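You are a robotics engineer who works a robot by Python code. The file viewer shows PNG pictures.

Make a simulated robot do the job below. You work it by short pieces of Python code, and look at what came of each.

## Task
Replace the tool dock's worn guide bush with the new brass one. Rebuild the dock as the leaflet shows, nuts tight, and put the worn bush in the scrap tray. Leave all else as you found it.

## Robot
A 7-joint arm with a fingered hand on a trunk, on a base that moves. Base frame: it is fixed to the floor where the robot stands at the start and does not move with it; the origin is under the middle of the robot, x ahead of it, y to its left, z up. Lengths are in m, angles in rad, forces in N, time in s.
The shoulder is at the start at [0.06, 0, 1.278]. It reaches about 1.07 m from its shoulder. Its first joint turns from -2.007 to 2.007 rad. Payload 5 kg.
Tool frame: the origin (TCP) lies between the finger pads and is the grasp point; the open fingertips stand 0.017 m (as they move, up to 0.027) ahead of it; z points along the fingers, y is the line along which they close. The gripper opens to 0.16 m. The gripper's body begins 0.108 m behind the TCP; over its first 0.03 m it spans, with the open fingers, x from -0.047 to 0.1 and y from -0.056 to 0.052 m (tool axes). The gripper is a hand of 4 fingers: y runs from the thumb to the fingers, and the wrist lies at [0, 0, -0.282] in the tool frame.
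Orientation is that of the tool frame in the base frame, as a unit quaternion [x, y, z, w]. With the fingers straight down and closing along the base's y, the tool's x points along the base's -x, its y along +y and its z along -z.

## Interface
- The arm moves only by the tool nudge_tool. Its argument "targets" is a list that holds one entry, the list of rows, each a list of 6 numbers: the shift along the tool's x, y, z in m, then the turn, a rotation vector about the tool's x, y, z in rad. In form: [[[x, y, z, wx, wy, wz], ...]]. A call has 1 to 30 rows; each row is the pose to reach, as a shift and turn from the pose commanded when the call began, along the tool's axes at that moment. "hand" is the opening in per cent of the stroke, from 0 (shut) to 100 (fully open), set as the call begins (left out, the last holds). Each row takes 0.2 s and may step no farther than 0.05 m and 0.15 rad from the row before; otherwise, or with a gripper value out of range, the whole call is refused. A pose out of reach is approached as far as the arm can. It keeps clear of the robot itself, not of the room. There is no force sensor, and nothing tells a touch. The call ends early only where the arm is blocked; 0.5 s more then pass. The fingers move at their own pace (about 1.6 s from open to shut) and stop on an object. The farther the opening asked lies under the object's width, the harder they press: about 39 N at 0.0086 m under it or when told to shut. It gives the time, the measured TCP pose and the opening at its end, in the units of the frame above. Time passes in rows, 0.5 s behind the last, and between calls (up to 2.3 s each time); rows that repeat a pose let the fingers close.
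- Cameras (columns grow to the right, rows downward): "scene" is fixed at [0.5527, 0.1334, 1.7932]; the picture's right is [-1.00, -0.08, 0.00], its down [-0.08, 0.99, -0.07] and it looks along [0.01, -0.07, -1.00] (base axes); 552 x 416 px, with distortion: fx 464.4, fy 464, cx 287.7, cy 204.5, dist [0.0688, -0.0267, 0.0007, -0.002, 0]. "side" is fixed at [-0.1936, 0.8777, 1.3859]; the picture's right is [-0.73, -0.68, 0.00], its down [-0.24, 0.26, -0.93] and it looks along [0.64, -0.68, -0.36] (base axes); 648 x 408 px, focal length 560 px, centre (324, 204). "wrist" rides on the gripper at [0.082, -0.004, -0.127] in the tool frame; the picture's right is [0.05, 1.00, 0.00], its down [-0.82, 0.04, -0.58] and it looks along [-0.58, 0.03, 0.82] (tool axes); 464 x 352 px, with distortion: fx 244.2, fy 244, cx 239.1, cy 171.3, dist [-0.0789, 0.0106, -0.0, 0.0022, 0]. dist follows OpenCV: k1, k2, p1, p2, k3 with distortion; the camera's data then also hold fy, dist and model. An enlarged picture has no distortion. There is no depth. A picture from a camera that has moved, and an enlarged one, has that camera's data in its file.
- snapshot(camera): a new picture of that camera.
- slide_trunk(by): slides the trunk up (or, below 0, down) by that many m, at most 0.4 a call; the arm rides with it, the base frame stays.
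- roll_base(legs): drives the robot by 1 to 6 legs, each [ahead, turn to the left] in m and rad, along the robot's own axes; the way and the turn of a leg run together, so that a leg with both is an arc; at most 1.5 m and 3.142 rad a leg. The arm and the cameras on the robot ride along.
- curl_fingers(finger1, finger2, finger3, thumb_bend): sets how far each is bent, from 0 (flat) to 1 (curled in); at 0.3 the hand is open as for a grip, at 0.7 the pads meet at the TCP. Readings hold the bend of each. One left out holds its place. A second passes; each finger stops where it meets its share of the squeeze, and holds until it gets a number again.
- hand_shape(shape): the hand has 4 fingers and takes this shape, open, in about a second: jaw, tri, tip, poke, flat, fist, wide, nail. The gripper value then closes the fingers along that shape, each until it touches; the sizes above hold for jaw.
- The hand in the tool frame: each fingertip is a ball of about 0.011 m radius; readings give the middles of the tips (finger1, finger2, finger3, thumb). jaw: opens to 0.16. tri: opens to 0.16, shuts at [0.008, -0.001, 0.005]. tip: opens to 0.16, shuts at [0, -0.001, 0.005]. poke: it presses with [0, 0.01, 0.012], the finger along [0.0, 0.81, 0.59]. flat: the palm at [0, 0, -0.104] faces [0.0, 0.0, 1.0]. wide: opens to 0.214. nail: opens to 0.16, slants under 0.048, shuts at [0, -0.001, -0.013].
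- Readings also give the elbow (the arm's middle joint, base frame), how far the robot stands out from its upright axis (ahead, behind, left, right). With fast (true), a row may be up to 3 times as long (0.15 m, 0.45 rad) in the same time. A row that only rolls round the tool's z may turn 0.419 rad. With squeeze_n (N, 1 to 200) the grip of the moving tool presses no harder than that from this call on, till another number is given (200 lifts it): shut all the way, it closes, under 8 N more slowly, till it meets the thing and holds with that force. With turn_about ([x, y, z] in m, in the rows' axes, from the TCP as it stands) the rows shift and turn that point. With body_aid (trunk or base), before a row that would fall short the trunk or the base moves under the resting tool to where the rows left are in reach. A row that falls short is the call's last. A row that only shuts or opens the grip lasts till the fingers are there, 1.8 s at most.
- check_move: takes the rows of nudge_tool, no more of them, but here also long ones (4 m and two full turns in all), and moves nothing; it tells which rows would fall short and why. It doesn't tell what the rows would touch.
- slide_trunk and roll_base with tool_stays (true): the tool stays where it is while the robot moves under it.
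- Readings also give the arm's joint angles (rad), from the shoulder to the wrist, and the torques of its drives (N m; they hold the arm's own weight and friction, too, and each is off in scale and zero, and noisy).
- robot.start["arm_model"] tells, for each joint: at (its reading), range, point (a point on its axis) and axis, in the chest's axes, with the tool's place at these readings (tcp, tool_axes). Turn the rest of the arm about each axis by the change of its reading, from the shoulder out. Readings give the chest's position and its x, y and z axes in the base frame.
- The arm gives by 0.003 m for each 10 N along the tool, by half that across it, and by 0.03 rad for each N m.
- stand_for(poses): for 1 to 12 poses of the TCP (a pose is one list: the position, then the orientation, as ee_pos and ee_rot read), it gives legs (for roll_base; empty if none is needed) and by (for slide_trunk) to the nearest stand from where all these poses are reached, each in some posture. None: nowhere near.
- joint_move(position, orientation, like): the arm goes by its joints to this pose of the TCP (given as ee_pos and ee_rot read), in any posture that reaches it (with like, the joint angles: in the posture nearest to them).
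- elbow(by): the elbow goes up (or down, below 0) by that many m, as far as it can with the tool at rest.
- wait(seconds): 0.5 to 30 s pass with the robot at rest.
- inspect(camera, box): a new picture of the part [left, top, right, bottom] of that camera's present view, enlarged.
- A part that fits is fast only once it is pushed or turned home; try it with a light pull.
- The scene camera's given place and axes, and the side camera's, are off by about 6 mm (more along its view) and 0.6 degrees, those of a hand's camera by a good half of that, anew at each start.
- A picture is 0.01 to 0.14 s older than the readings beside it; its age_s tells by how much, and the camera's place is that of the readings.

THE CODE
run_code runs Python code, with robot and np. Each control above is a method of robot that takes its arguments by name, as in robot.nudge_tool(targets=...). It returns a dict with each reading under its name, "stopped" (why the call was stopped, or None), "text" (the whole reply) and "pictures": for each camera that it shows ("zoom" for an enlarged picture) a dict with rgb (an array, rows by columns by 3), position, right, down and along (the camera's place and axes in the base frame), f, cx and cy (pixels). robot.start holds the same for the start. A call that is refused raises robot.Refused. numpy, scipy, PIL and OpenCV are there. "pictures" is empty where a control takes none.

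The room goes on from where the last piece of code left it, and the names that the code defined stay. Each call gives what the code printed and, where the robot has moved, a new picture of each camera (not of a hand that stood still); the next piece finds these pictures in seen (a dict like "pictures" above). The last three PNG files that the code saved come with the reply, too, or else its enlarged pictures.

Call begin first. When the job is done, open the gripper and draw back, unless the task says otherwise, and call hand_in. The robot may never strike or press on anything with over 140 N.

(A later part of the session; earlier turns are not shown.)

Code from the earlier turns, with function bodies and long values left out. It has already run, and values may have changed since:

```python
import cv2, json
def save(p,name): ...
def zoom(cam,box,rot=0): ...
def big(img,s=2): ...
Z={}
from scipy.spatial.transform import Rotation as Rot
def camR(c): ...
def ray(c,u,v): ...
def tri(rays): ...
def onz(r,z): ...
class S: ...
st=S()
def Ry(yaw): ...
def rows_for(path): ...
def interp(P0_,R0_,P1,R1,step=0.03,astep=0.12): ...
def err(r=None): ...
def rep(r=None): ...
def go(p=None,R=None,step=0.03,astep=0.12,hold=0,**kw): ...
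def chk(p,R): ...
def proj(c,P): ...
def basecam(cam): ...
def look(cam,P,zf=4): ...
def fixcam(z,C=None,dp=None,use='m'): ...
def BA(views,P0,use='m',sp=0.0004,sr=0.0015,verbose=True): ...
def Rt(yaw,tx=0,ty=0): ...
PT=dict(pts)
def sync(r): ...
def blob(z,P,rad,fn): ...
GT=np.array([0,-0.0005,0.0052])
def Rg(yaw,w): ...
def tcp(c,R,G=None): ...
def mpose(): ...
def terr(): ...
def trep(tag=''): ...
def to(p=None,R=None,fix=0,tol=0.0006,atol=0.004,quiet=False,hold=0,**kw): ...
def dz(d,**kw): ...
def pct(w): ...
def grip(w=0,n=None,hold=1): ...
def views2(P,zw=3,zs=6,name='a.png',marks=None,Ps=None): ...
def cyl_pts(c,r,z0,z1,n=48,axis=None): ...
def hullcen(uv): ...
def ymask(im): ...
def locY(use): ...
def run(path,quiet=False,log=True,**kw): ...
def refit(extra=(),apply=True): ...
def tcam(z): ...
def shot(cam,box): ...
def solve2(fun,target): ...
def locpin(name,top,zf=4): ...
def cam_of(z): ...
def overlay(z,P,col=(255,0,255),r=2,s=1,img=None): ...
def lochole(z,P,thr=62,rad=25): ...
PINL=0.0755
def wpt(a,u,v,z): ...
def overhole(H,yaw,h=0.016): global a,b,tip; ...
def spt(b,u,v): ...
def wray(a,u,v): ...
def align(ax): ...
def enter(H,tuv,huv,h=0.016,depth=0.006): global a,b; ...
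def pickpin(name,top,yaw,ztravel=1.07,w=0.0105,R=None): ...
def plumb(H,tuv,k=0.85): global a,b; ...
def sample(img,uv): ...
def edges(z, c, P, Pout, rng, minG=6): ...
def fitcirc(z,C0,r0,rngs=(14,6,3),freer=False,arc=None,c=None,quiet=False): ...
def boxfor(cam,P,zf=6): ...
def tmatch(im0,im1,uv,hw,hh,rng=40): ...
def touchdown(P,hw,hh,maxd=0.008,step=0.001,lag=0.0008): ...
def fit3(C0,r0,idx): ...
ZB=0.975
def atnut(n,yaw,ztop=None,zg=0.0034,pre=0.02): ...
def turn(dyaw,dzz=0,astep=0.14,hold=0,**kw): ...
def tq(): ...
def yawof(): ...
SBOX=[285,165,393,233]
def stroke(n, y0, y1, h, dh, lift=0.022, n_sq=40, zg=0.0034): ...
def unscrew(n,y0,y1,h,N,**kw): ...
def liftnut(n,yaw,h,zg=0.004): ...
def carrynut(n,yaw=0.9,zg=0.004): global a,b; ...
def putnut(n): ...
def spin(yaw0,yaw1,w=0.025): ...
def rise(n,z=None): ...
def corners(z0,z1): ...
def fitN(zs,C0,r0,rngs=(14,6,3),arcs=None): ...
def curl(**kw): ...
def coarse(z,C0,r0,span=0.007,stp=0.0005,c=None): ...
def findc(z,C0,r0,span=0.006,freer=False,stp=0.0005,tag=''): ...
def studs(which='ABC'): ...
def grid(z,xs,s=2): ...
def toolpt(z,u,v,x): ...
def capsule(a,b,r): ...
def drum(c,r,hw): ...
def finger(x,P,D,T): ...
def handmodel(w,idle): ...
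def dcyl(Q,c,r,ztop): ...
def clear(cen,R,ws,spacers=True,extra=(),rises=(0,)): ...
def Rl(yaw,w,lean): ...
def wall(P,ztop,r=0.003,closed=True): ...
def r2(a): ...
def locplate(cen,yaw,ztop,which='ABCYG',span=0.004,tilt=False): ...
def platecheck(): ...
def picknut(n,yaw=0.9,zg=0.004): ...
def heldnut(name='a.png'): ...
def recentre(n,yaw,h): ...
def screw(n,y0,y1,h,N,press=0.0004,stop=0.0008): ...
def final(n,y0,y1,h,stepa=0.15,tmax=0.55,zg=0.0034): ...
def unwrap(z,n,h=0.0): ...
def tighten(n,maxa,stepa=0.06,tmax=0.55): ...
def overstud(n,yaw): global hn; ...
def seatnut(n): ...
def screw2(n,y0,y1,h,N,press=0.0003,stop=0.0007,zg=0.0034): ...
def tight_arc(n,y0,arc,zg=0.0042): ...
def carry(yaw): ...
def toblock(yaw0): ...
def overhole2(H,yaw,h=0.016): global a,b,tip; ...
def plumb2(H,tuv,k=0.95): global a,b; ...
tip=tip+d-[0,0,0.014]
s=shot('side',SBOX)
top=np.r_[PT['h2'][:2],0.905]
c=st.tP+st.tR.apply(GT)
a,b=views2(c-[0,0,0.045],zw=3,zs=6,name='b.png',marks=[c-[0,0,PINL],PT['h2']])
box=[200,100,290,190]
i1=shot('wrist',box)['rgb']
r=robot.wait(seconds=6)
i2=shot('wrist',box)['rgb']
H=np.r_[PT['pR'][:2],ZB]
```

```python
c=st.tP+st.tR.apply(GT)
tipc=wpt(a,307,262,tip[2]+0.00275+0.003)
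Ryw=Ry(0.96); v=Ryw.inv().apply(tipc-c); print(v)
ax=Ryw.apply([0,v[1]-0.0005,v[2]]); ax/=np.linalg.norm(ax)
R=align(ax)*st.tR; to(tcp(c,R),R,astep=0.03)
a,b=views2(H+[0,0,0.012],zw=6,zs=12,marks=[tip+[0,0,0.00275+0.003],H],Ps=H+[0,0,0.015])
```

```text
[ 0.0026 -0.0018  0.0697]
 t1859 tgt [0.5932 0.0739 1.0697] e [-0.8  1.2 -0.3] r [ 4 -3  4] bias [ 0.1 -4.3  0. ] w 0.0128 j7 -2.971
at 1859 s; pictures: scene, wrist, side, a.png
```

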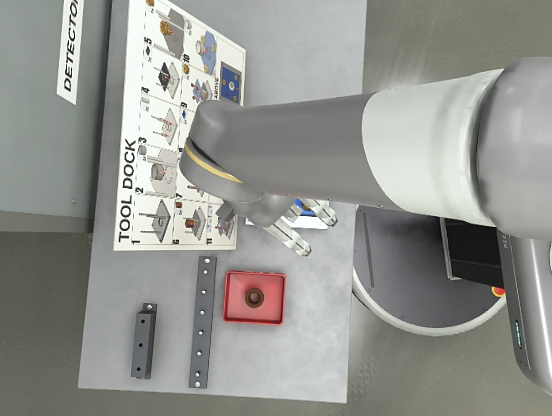

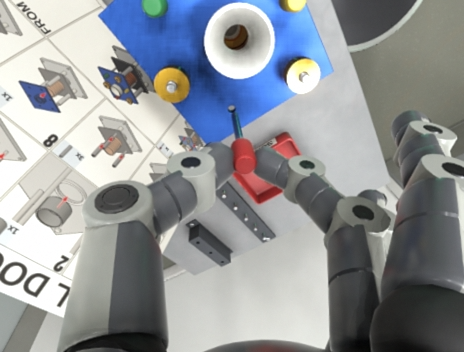

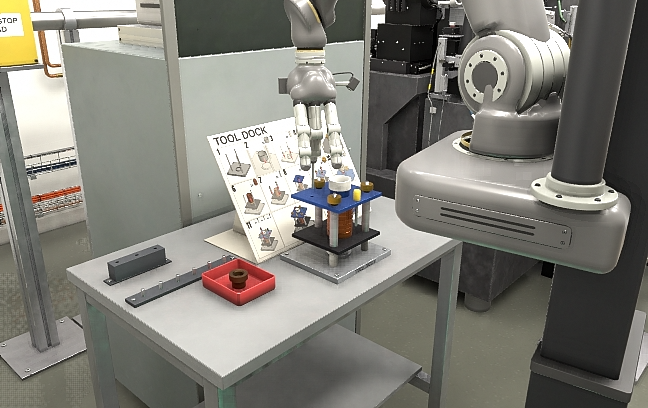

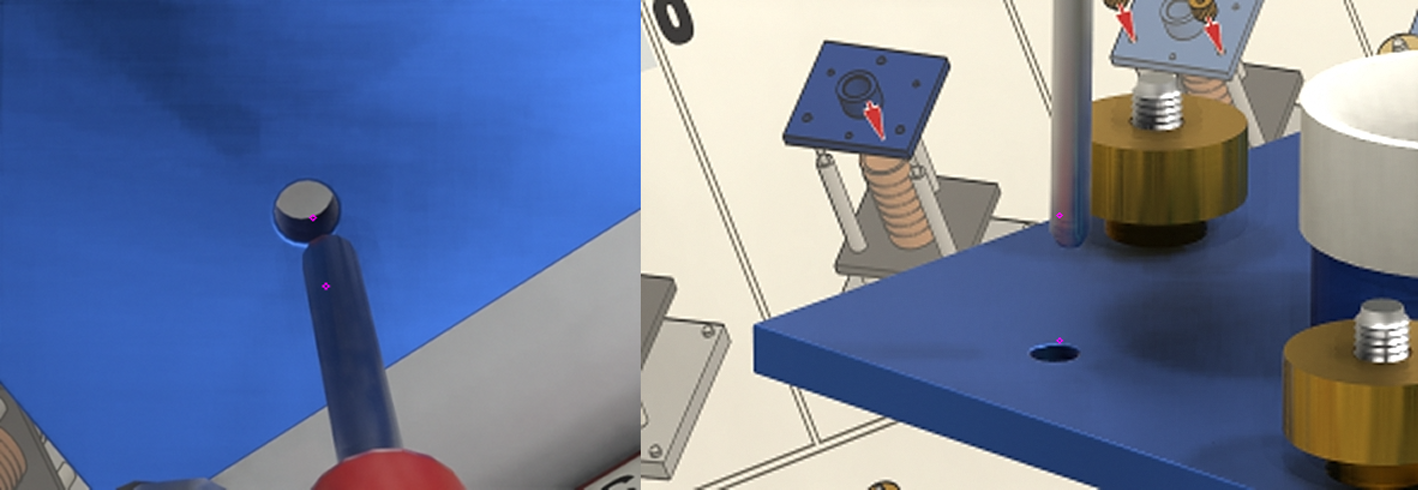

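```python
tipc=wpt(a,331,263,tip[2]+0.00275+0.003); hole=wpt(a,307,212,H[2]); d=hole-tipc; d[2]=0; print(d, 'side-right comp',d@[-0.73,-0.68,0])
to(st.tP+d,quiet=True); dz(-0.013,step=0.005)
a,b=views2(H+[0,0,0.005],zw=6,zs=12,Ps=H+[0,0,0.01])
```

```text
[0.002  0.0009 0.    ] side-right comp -0.002126124865135891
 t1860 tgt [0.5952 0.0749 1.0567] e [1.1 0.1 0.1] r [ 4 -3  4] bias [ 0.1 -4.3  0. ] w 0.0128 j7 -2.925
at 1860 s; pictures: scene, wrist, side, a.png
```

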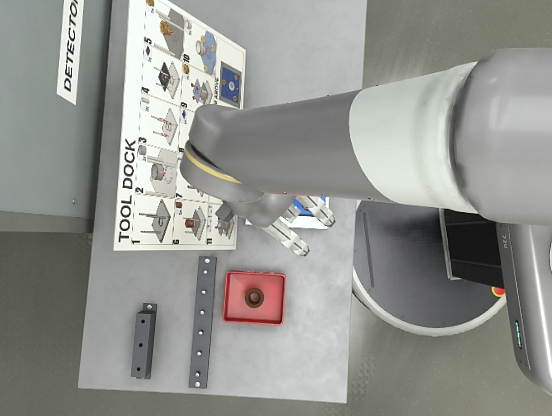

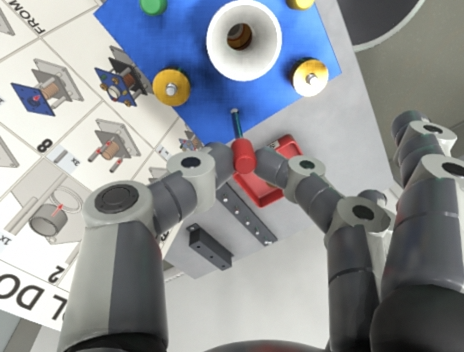

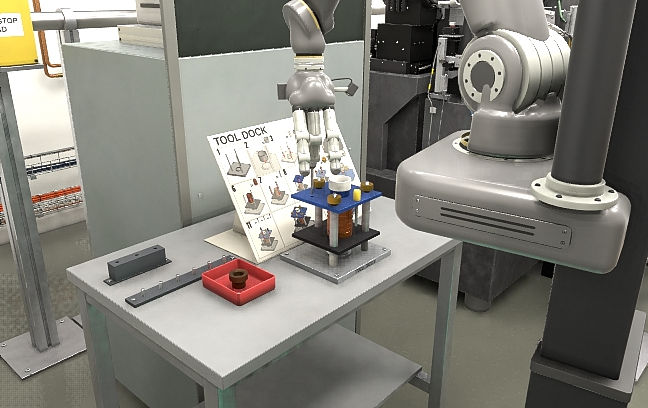

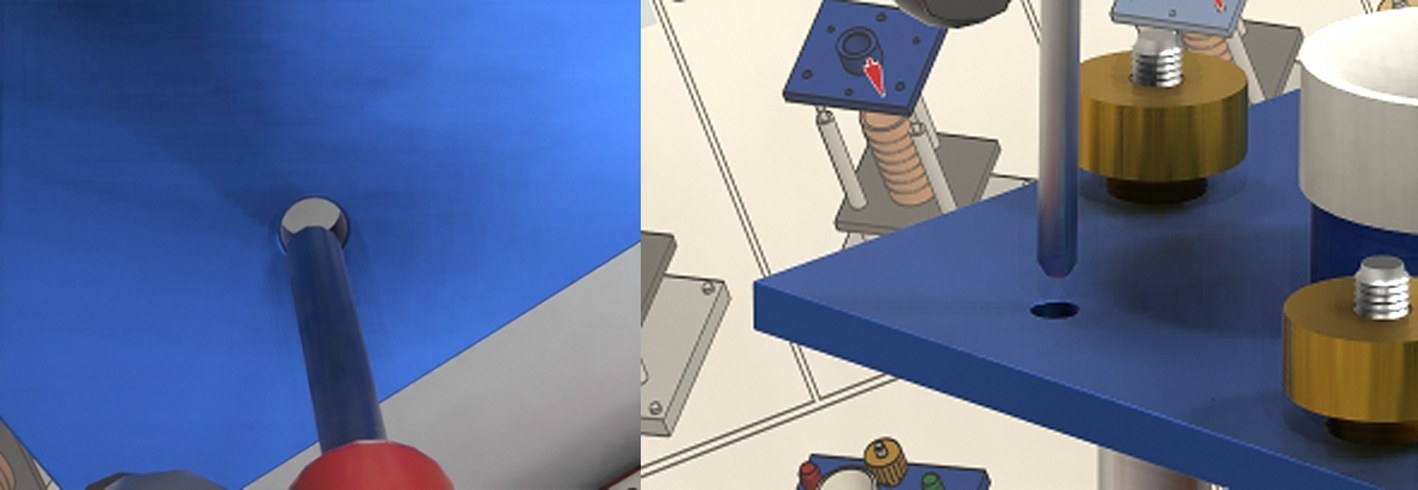

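```python
to(st.tP+[0,0.0006,0],quiet=True); dz(-0.005,step=0.002,quiet=True); dz(-0.008,step=0.003)
a,b=views2(H+[0,0,0.03],zw=4,zs=6,Ps=H+[0,0,0.03])
```

```text
t1863 tgt [0.5952 0.0755 1.0437] e [1.  0.5 1.3] r [ 4 -3  4] bias [ 0.1 -4.3  0. ] w 0.008 j7 -2.913
at 1863 s; pictures: scene, wrist, side, a.png
```

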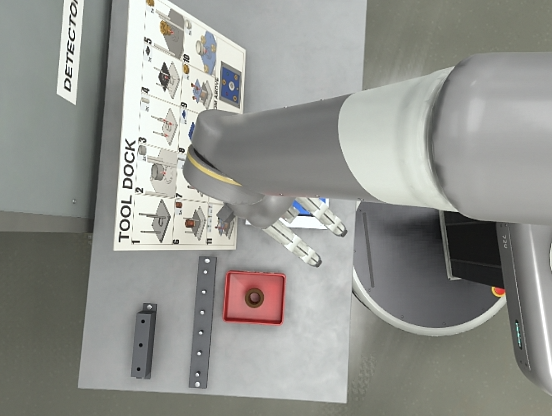

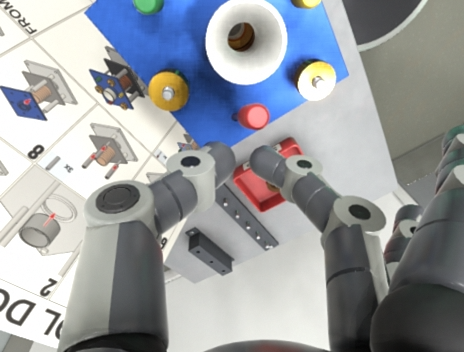

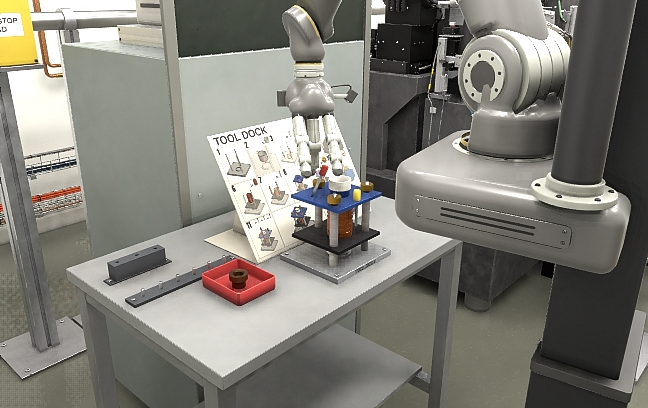

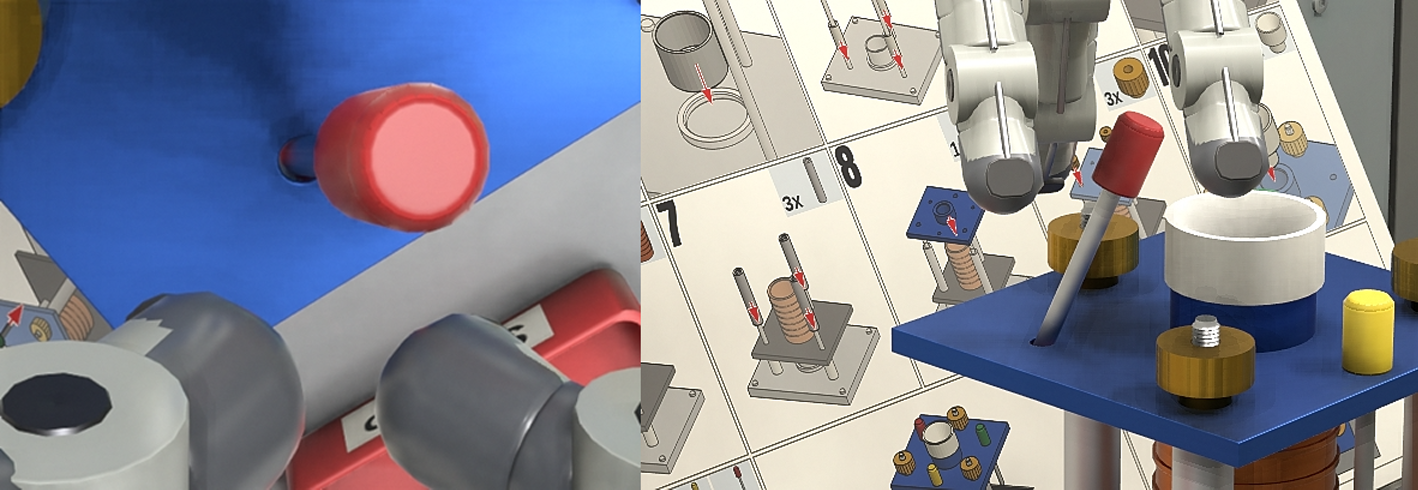

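```python
a=look('wrist',H+[-0.015,-0.01,0.05],4); b=look('side',H+[-0.012,-0.01,0.04],12)
save(big(a['rgb'],2),'a.png'); save(big(b['rgb'],2),'b.png')
print(st.last['fingertips'], st.tP, st.bP)
```

```text
[[0.0296, 0.1239, -0.0138], [0.0003, 0.0141, 0.0077], [-0.0298, 0.1247, -0.0136], [-0.0001, -0.0165, 0.0039]] [0.5952 0.0755 1.0437] [ 0.0001 -0.0043  0.    ]
at 1863 s; pictures: a.png, b.png
```

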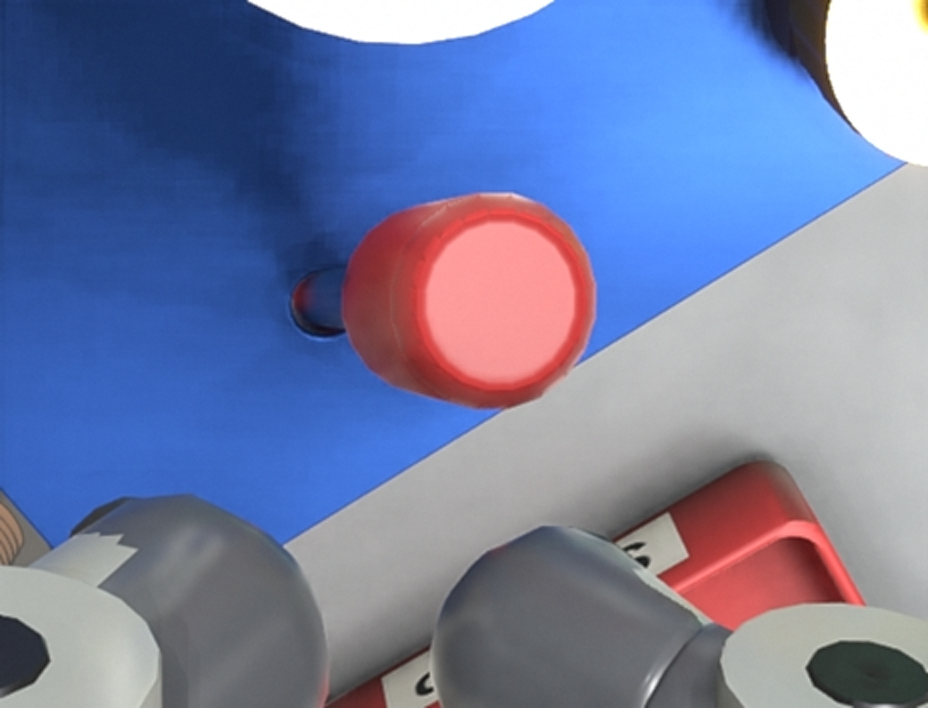

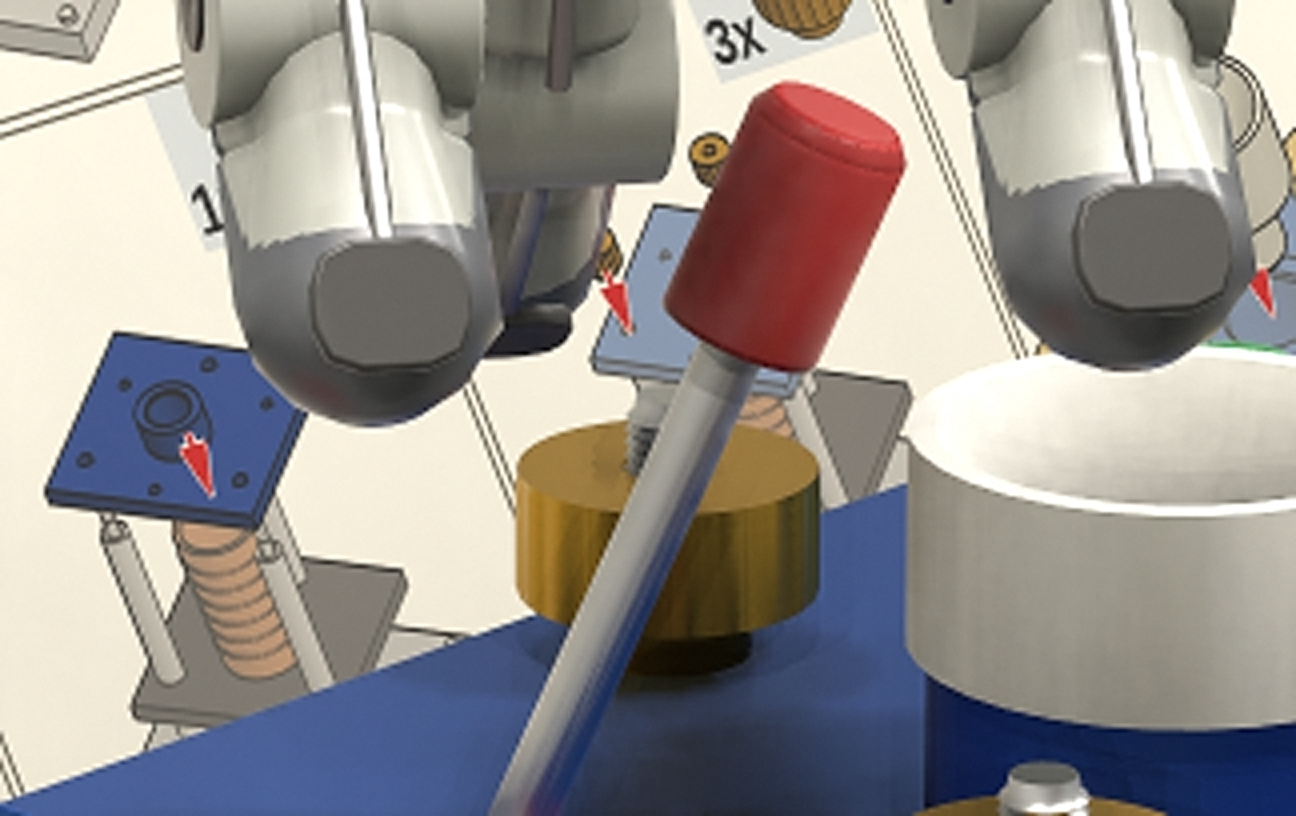

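```python
cw=tcam(a); cs=fixcam(b)
hole=onz(ray(cw,326/2,302/2),ZB); print('hole',hole,H)
b2=look('side',H+[0,0,0.005],12); 
o1,d1=ray(cw,501/2,305/2); o2,d2=ray(cs,838/2,117/2)
# side camera shows the hole about (-5,+12)/1.2 px from its forecast at zoom 12
o2,d2=ray(cs,838/2+5/1.2,117/2-12/1.2)
A=np.c_[d1,-d2]; t=np.linalg.lstsq(A,o2-o1,rcond=None)[0]; p1=o1+t[0]*d1; p2=o2+t[1]*d2; print(p1,p2)
ptop=p1; v=ptop-hole; print('len',np.linalg.norm(v),'tilt',np.degrees(np.arccos(v[2]/np.linalg.norm(v))),'azim',np.arctan2(v[1],v[0]),v)
print('top dia',152/2/a['f']*((ptop-cw['position'])@cw['along']), 'head dia',205/2/a['f']*((ptop-cw['position'])@cw['along']))
save(big(b2['rgb'],2),'b.png')
```

```text
hole [0.5924 0.0728 0.975 ] [0.5932 0.0739 0.975 ]
[0.5719 0.0528 1.0433] [0.572  0.0529 1.0434]
len 0.07406895470773023 tilt 22.76405380240636 azim -2.3713739652959114 [-0.0206 -0.02    0.0683]
top dia 0.01053196148136329 head dia 0.014204290155786017
at 1863 s; pictures: b.png
```

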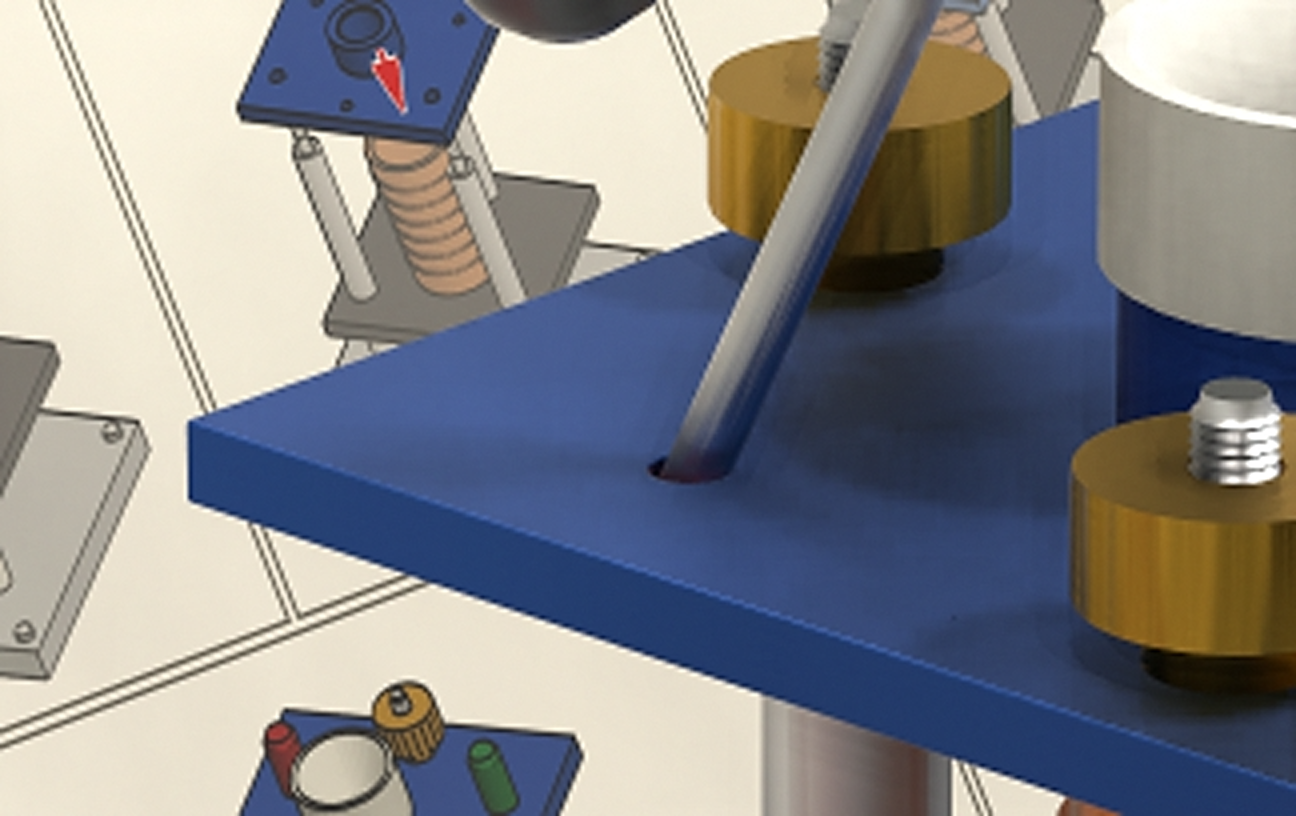

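```python
piv=hole-[0,0,0.0015]; axp=(ptop-piv)/np.linalg.norm(ptop-piv); Lp=np.linalg.norm(ptop-piv)
Rtilt=align(-axp).inv()          # turns straight-down into the pin's direction
yawp=np.arctan2(-axp[1],-axp[0]); print(yawp,Lp,Rtilt.apply([0,0,1]),axp)
Rp=Rtilt*Rg(yawp,0.012)
dz(0.035,step=0.008,quiet=True); grip(0.030)
to(tcp(ptop+axp*0.024,Rp),Rp,step=0.01,astep=0.06)
def pinmodel(top,ax):
    Rr=align(-ax).inv() if ax[2]<0.999999 else Rot.identity()
    return top+Rr.apply(np.r_[cyl_pts(np.zeros(2),0.007,-0.021,-0.002),cyl_pts(np.zeros(2),0.0055,-0.021,0)])
def locpin2(top,ax,zf=4):
    z=look('wrist',top-ax*0.02,zf); c=tcam(z); img=z['rgb'].copy()
    cv2.polylines(img,[np.int32((cv2.convexHull(proj(c,pinmodel(top,ax)).astype(np.float32))-0.5)*16)],True,(0,255,0),1,cv2.LINE_AA,4)
    for p in proj(c,[top,hole]): cv2.circle(img,tuple(np.int32((p-0.5)*16)),30,(0,255,0),1,cv2.LINE_AA,4)
    return z,img
a,img=locpin2(ptop,axp); b=look('side',ptop,8)
save(np.hstack([big(img,2),cv2.resize(overlay(b,[ptop,st.tP+st.tR.apply(GT)]),(1118,704))[:,200:900]]),'a.png')
```

```text
0.770218688293882 0.07545434615732026 [-0.2726 -0.2645  0.9251] [-0.2726 -0.2645  0.9251]
grip t1865 tgt [0.5952 0.0755 1.0787] e [ 0.5  1.1 -1.4] r [ 4 -4  4] bias [ 0.1 -4.3  0. ] w 0.0291 j7 -2.941
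  tips [0.0004, 0.0246, 0.0073] [0.0001, -0.0279, 0.0032]
 t1867 tgt [0.5638 0.0452 1.0703] e [ 0.9  0.  -2.2] r [-5 -3  1] bias [ 0.1 -4.3  0. ] w 0.0291 j7 -3.03
Traceback (most recent call last):
  File "code152", line 16, in <module>
    save(np.hstack([big(img,2),cv2.resize(overlay(b,[ptop,st.tP+st.tR.apply(GT)]),(1118,704))[:,200:900]]),'a.png')
         ~~~~~~~~~^^^^^^^^^^^^^^^^^^^^^^^^^^^^^^^^^^^^^^^^^^^^^^^^^^^^^^^^^^^^^^^^^^^^^^^^^^^^^^^^^^^^^^^^
ValueError: all the input array dimensions except for the concatenation axis must match exactly, but along dimension 0, the array at index 0 has size 708 and the array at index 1 has size 704
at 1867 s; pictures: scene, wrist, side, 1962_zoom.png, 1963_zoom.png
```

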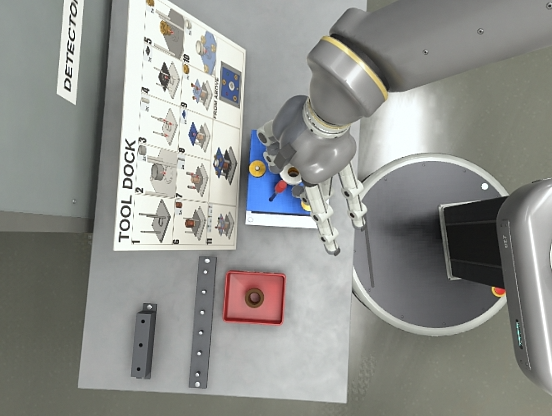

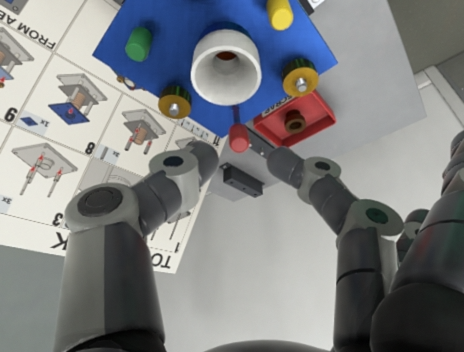

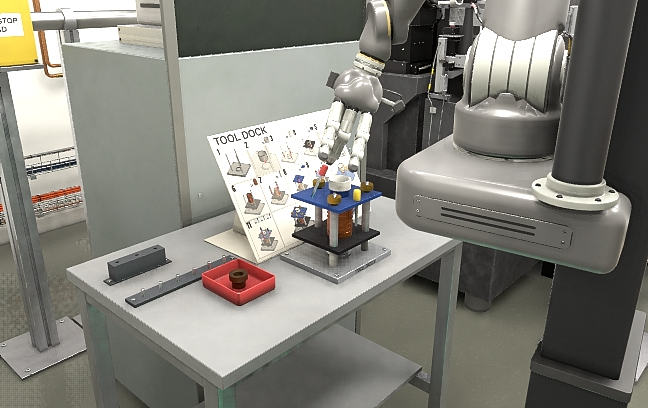

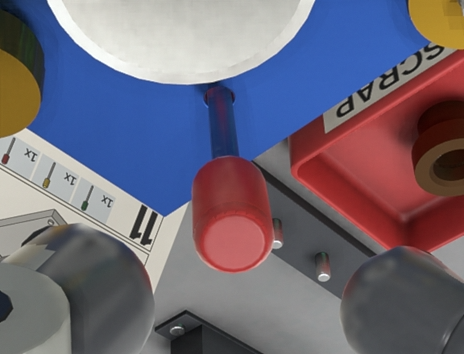

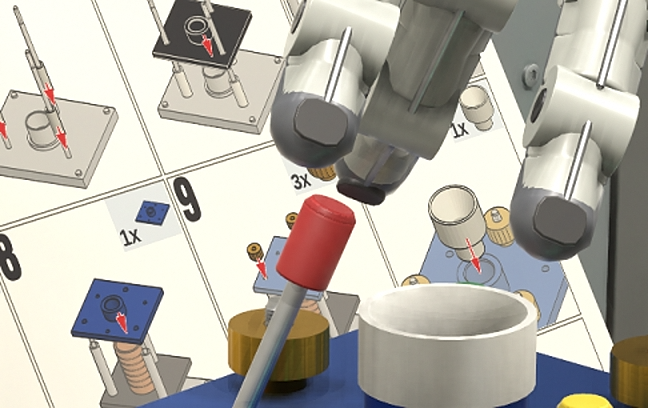

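```python
def mont(img,b,marks=None):
    A=big(img,2); B=overlay(b,marks) if marks is not None else b['rgb']; B=cv2.resize(B,(int(B.shape[1]*A.shape[0]/B.shape[0]),A.shape[0]))[:,220:900]
    save(np.hstack([A,B]),'a.png')
mont(img,b,[ptop,st.tP+st.tR.apply(GT)])
print(proj(tcam(a),[ptop,hole])*2)
```

```text
[[472.9278 472.5587]
 [434.7244 185.0173]]
at 1867 s; pictures: a.png
```

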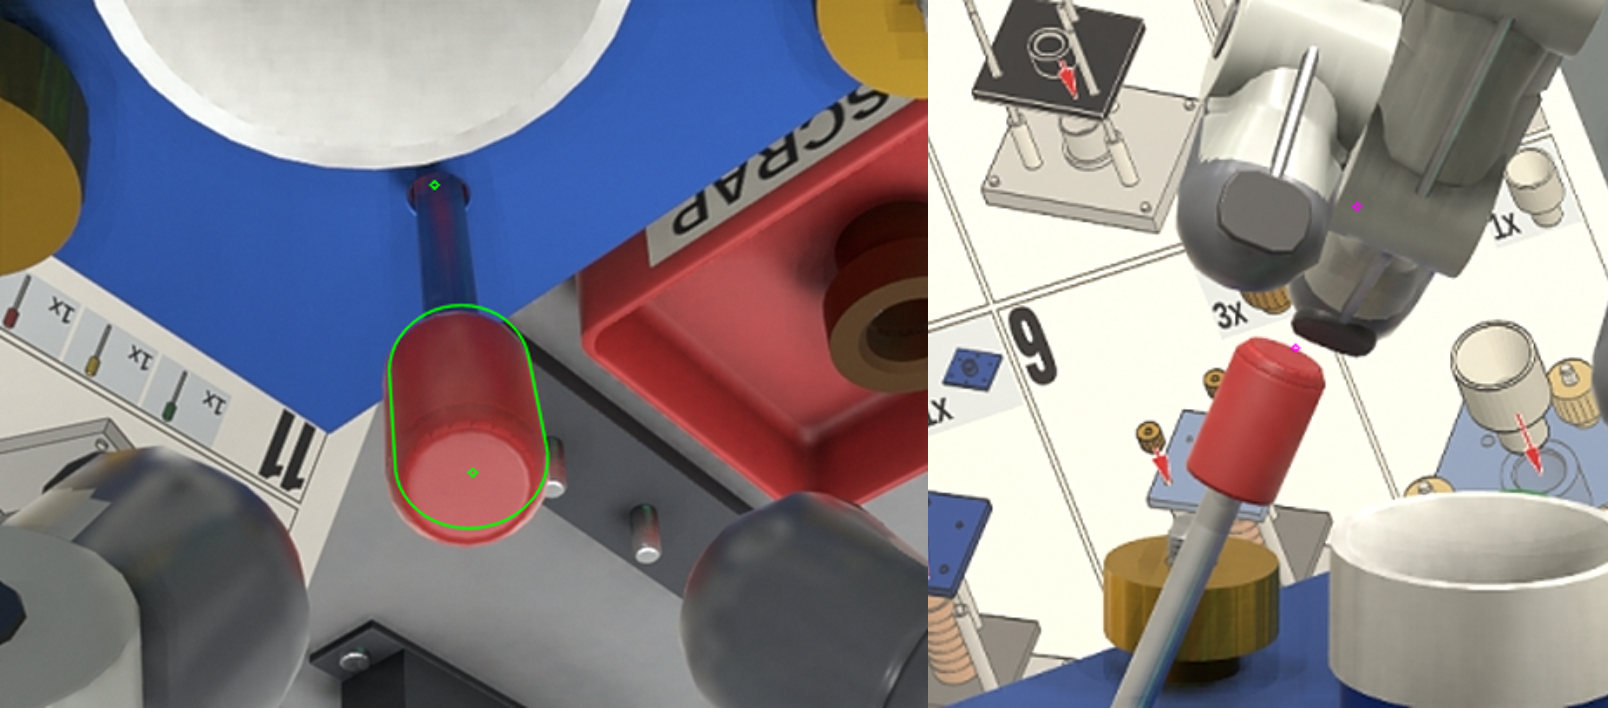

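```python
st.bP[2]+=0.0015
to(tcp(ptop-axp*0.008,Rp),Rp,step=0.006)
a,img=locpin2(ptop,axp); b=look('side',ptop,10)
mont(img,b,[ptop,st.tP+st.tR.apply(GT)])
print(proj(tcam(a),[ptop,hole])*2, st.last['fingertips'])
```

```text
t1868 tgt [0.5725 0.0537 1.0407] e [ 0.6 -0.5  1. ] r [-5  0  4] bias [ 0.1 -4.3  1.5] w 0.0291 j7 -2.787
[[474.8642 528.5161]
 [424.1298 145.4633]] [[0.0306, 0.126, -0.0145], [0.0004, 0.0246, 0.0073], [-0.0301, 0.1247, -0.0149], [0.0001, -0.0279, 0.0032]]
at 1868 s; pictures: scene, wrist, side, a.png
```

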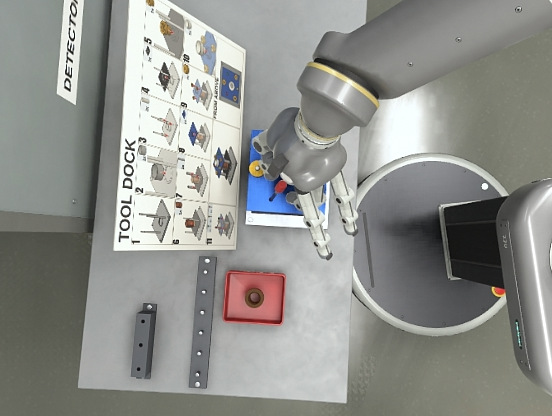

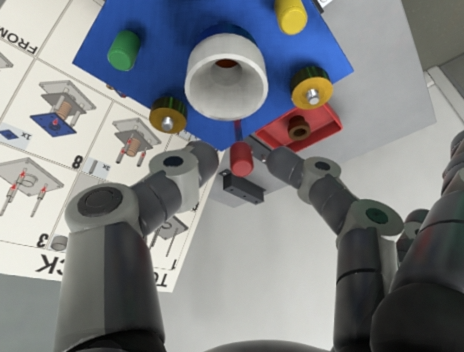

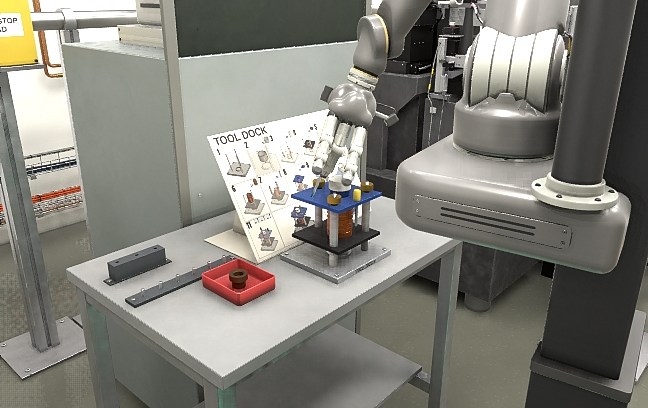

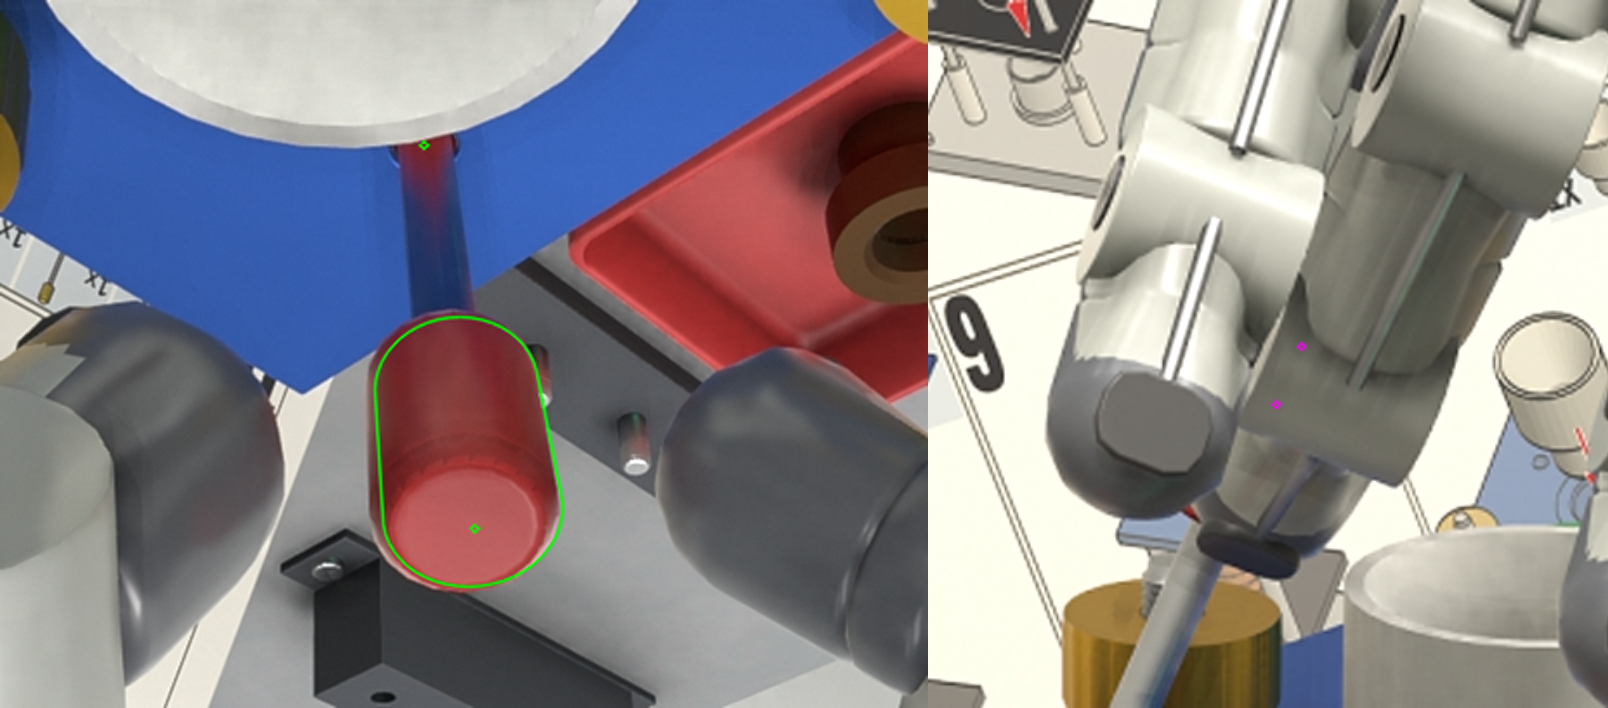

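```python
st.bP+=Rp.apply([0,-0.0005,0]); to(quiet=True)
grip(0.018,8); grip(0.0115,8,hold=2)
a,img=locpin2(ptop,axp); b=look('side',ptop-[0,0,0.03],8)
mont(img,b)
```

```text
grip t1870 tgt [0.5725 0.0537 1.0407] e [ 0.6 -0.5  1.1] r [-5 -3  1] bias [ 0.5 -4.6  1.5] w 0.0189 j7 -2.744
  tips [-0.0004, 0.0201, 0.006] [-0.0006, -0.0218, 0.0042]
grip t1871 tgt [0.5725 0.0537 1.0407] e [ 0.6 -0.5  1. ] r [-5 -3  1] bias [ 0.5 -4.6  1.5] w 0.0153 j7 -2.744
  tips [0.0002, 0.0155, 0.0049] [0.0, -0.0189, 0.0029]
at 1871 s; pictures: scene, wrist, side, a.png
```

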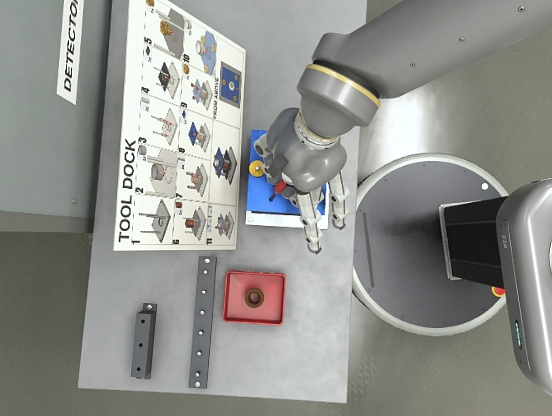

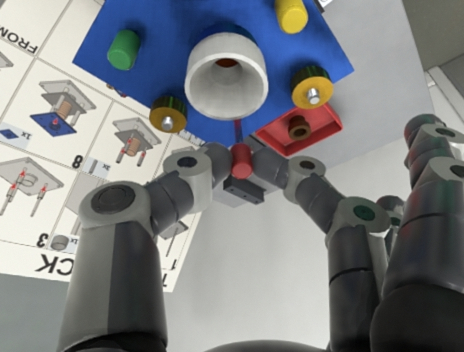

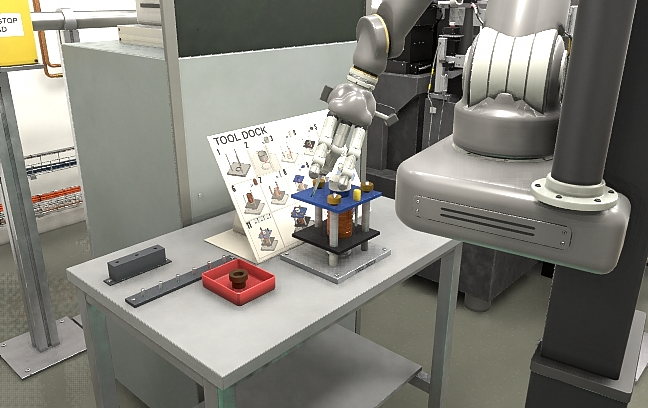

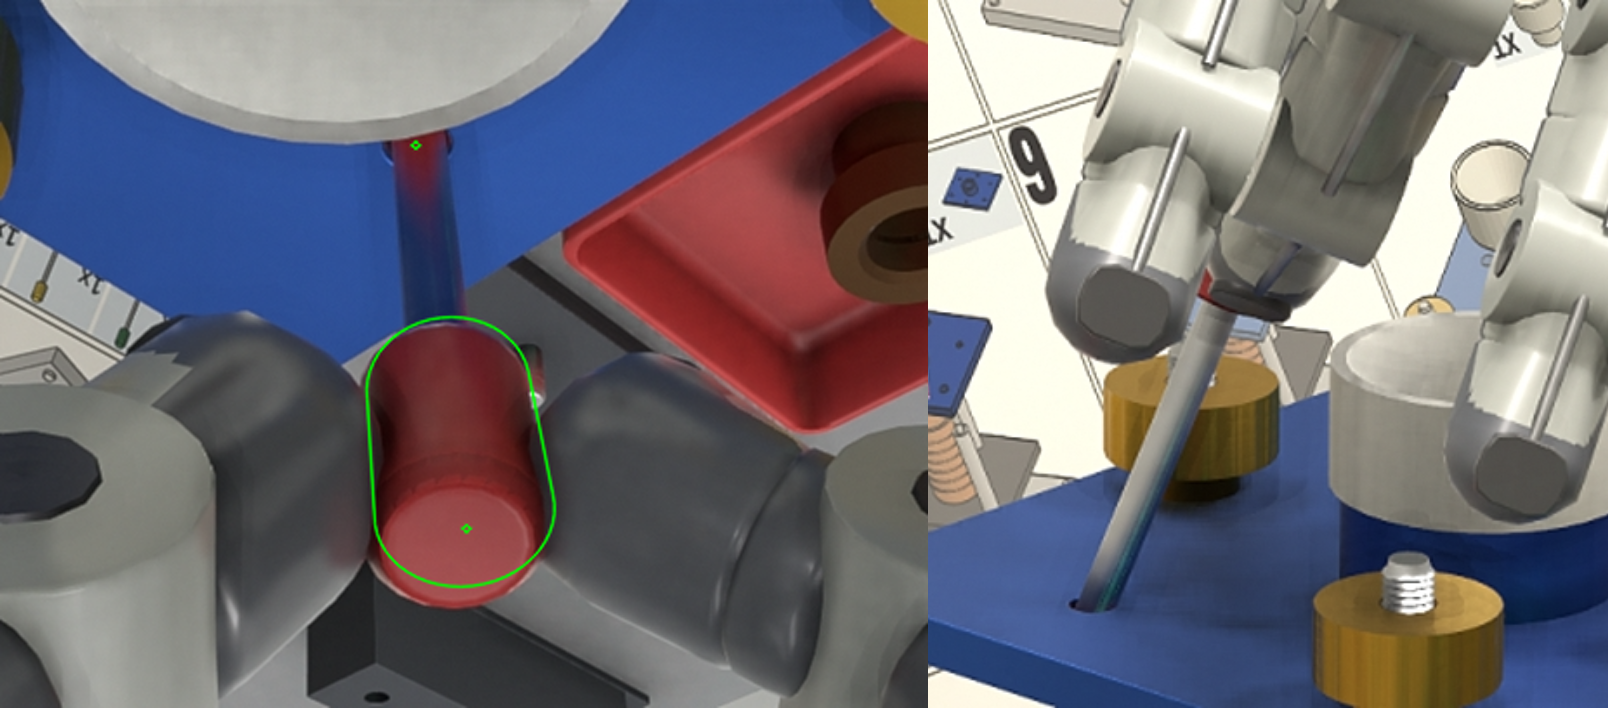

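```python
rv=Rtilt.as_rotvec(); th0=np.linalg.norm(rv); Lg=Lp-0.008
def swing(t0,t1,L0,L1,n):
    path=[]
    for i in range(1,n+1):
        t=t0+(t1-t0)*i/n; L=L0+(L1-L0)*i/n; Rr=Rot.from_rotvec(rv*t/th0); R=Rr*Rg(yawp,0.012); p=tcp(piv+Rr.apply([0,0,L]),R); path.append((p+st.bP,st.bR*R))
    st.tP,st.tR=p,R; run(path,quiet=True,log=False); trep()
    ax=Rr.apply([0,0,1]); a,img=locpin2(piv+ax*(L+0.008),ax); b=look('side',H+[0,0,0.035],8); mont(img,b)
swing(th0,0.19,Lg,Lg-0.0005,8)
```

```text
t1874 tgt [0.5825 0.0634 1.0444] e [1.8 0.6 1.5] r [ 2 -1  4] bias [ 0.5 -4.6  1.5] w 0.0099 j7 -2.519
at 1874 s; pictures: scene, wrist, side, a.png
```

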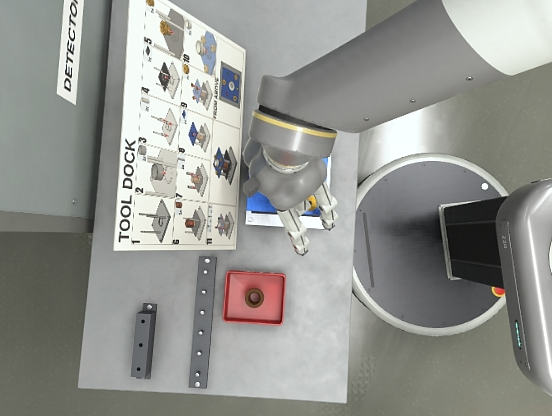

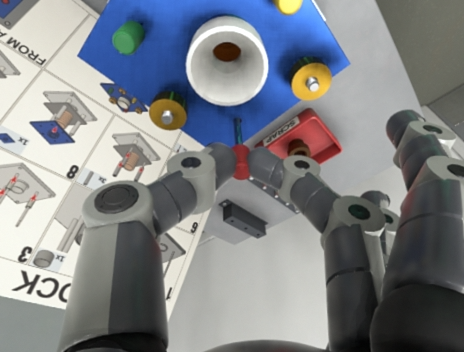

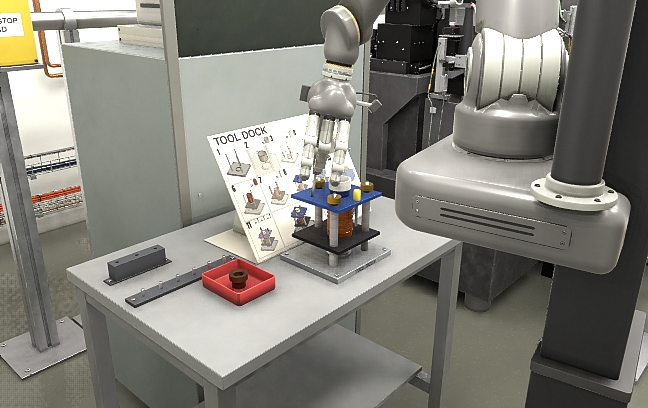

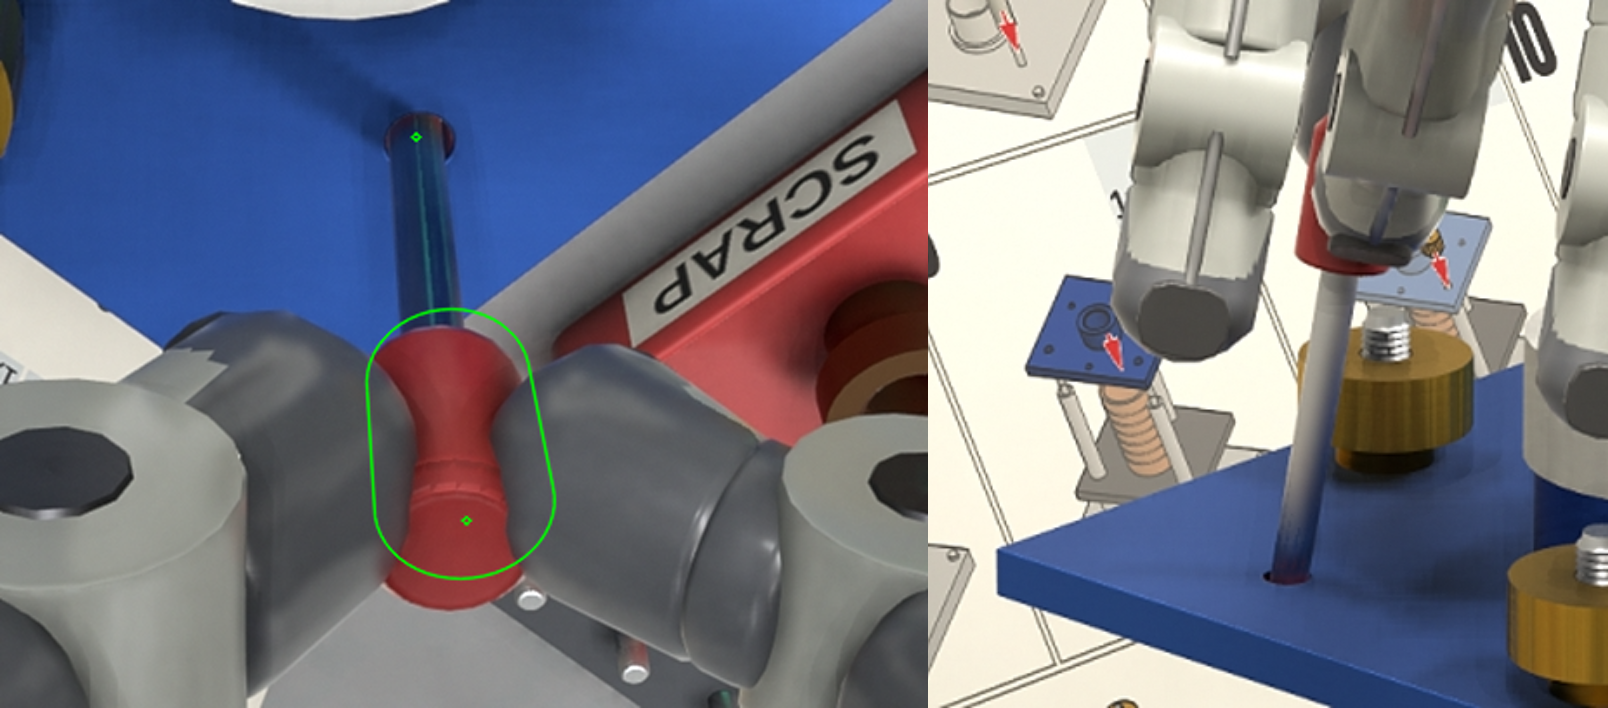

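```python
swing(0.19,0.06,Lg-0.0005,Lg-0.018,6)
```

```text
t1875 tgt [0.59   0.0706 1.0281] e [1.4 1.4 0.4] r [-3  1  2] bias [ 0.5 -4.6  1.5] w 0.0125 j7 -2.372
at 1875 s; pictures: scene, wrist, side, a.png
```

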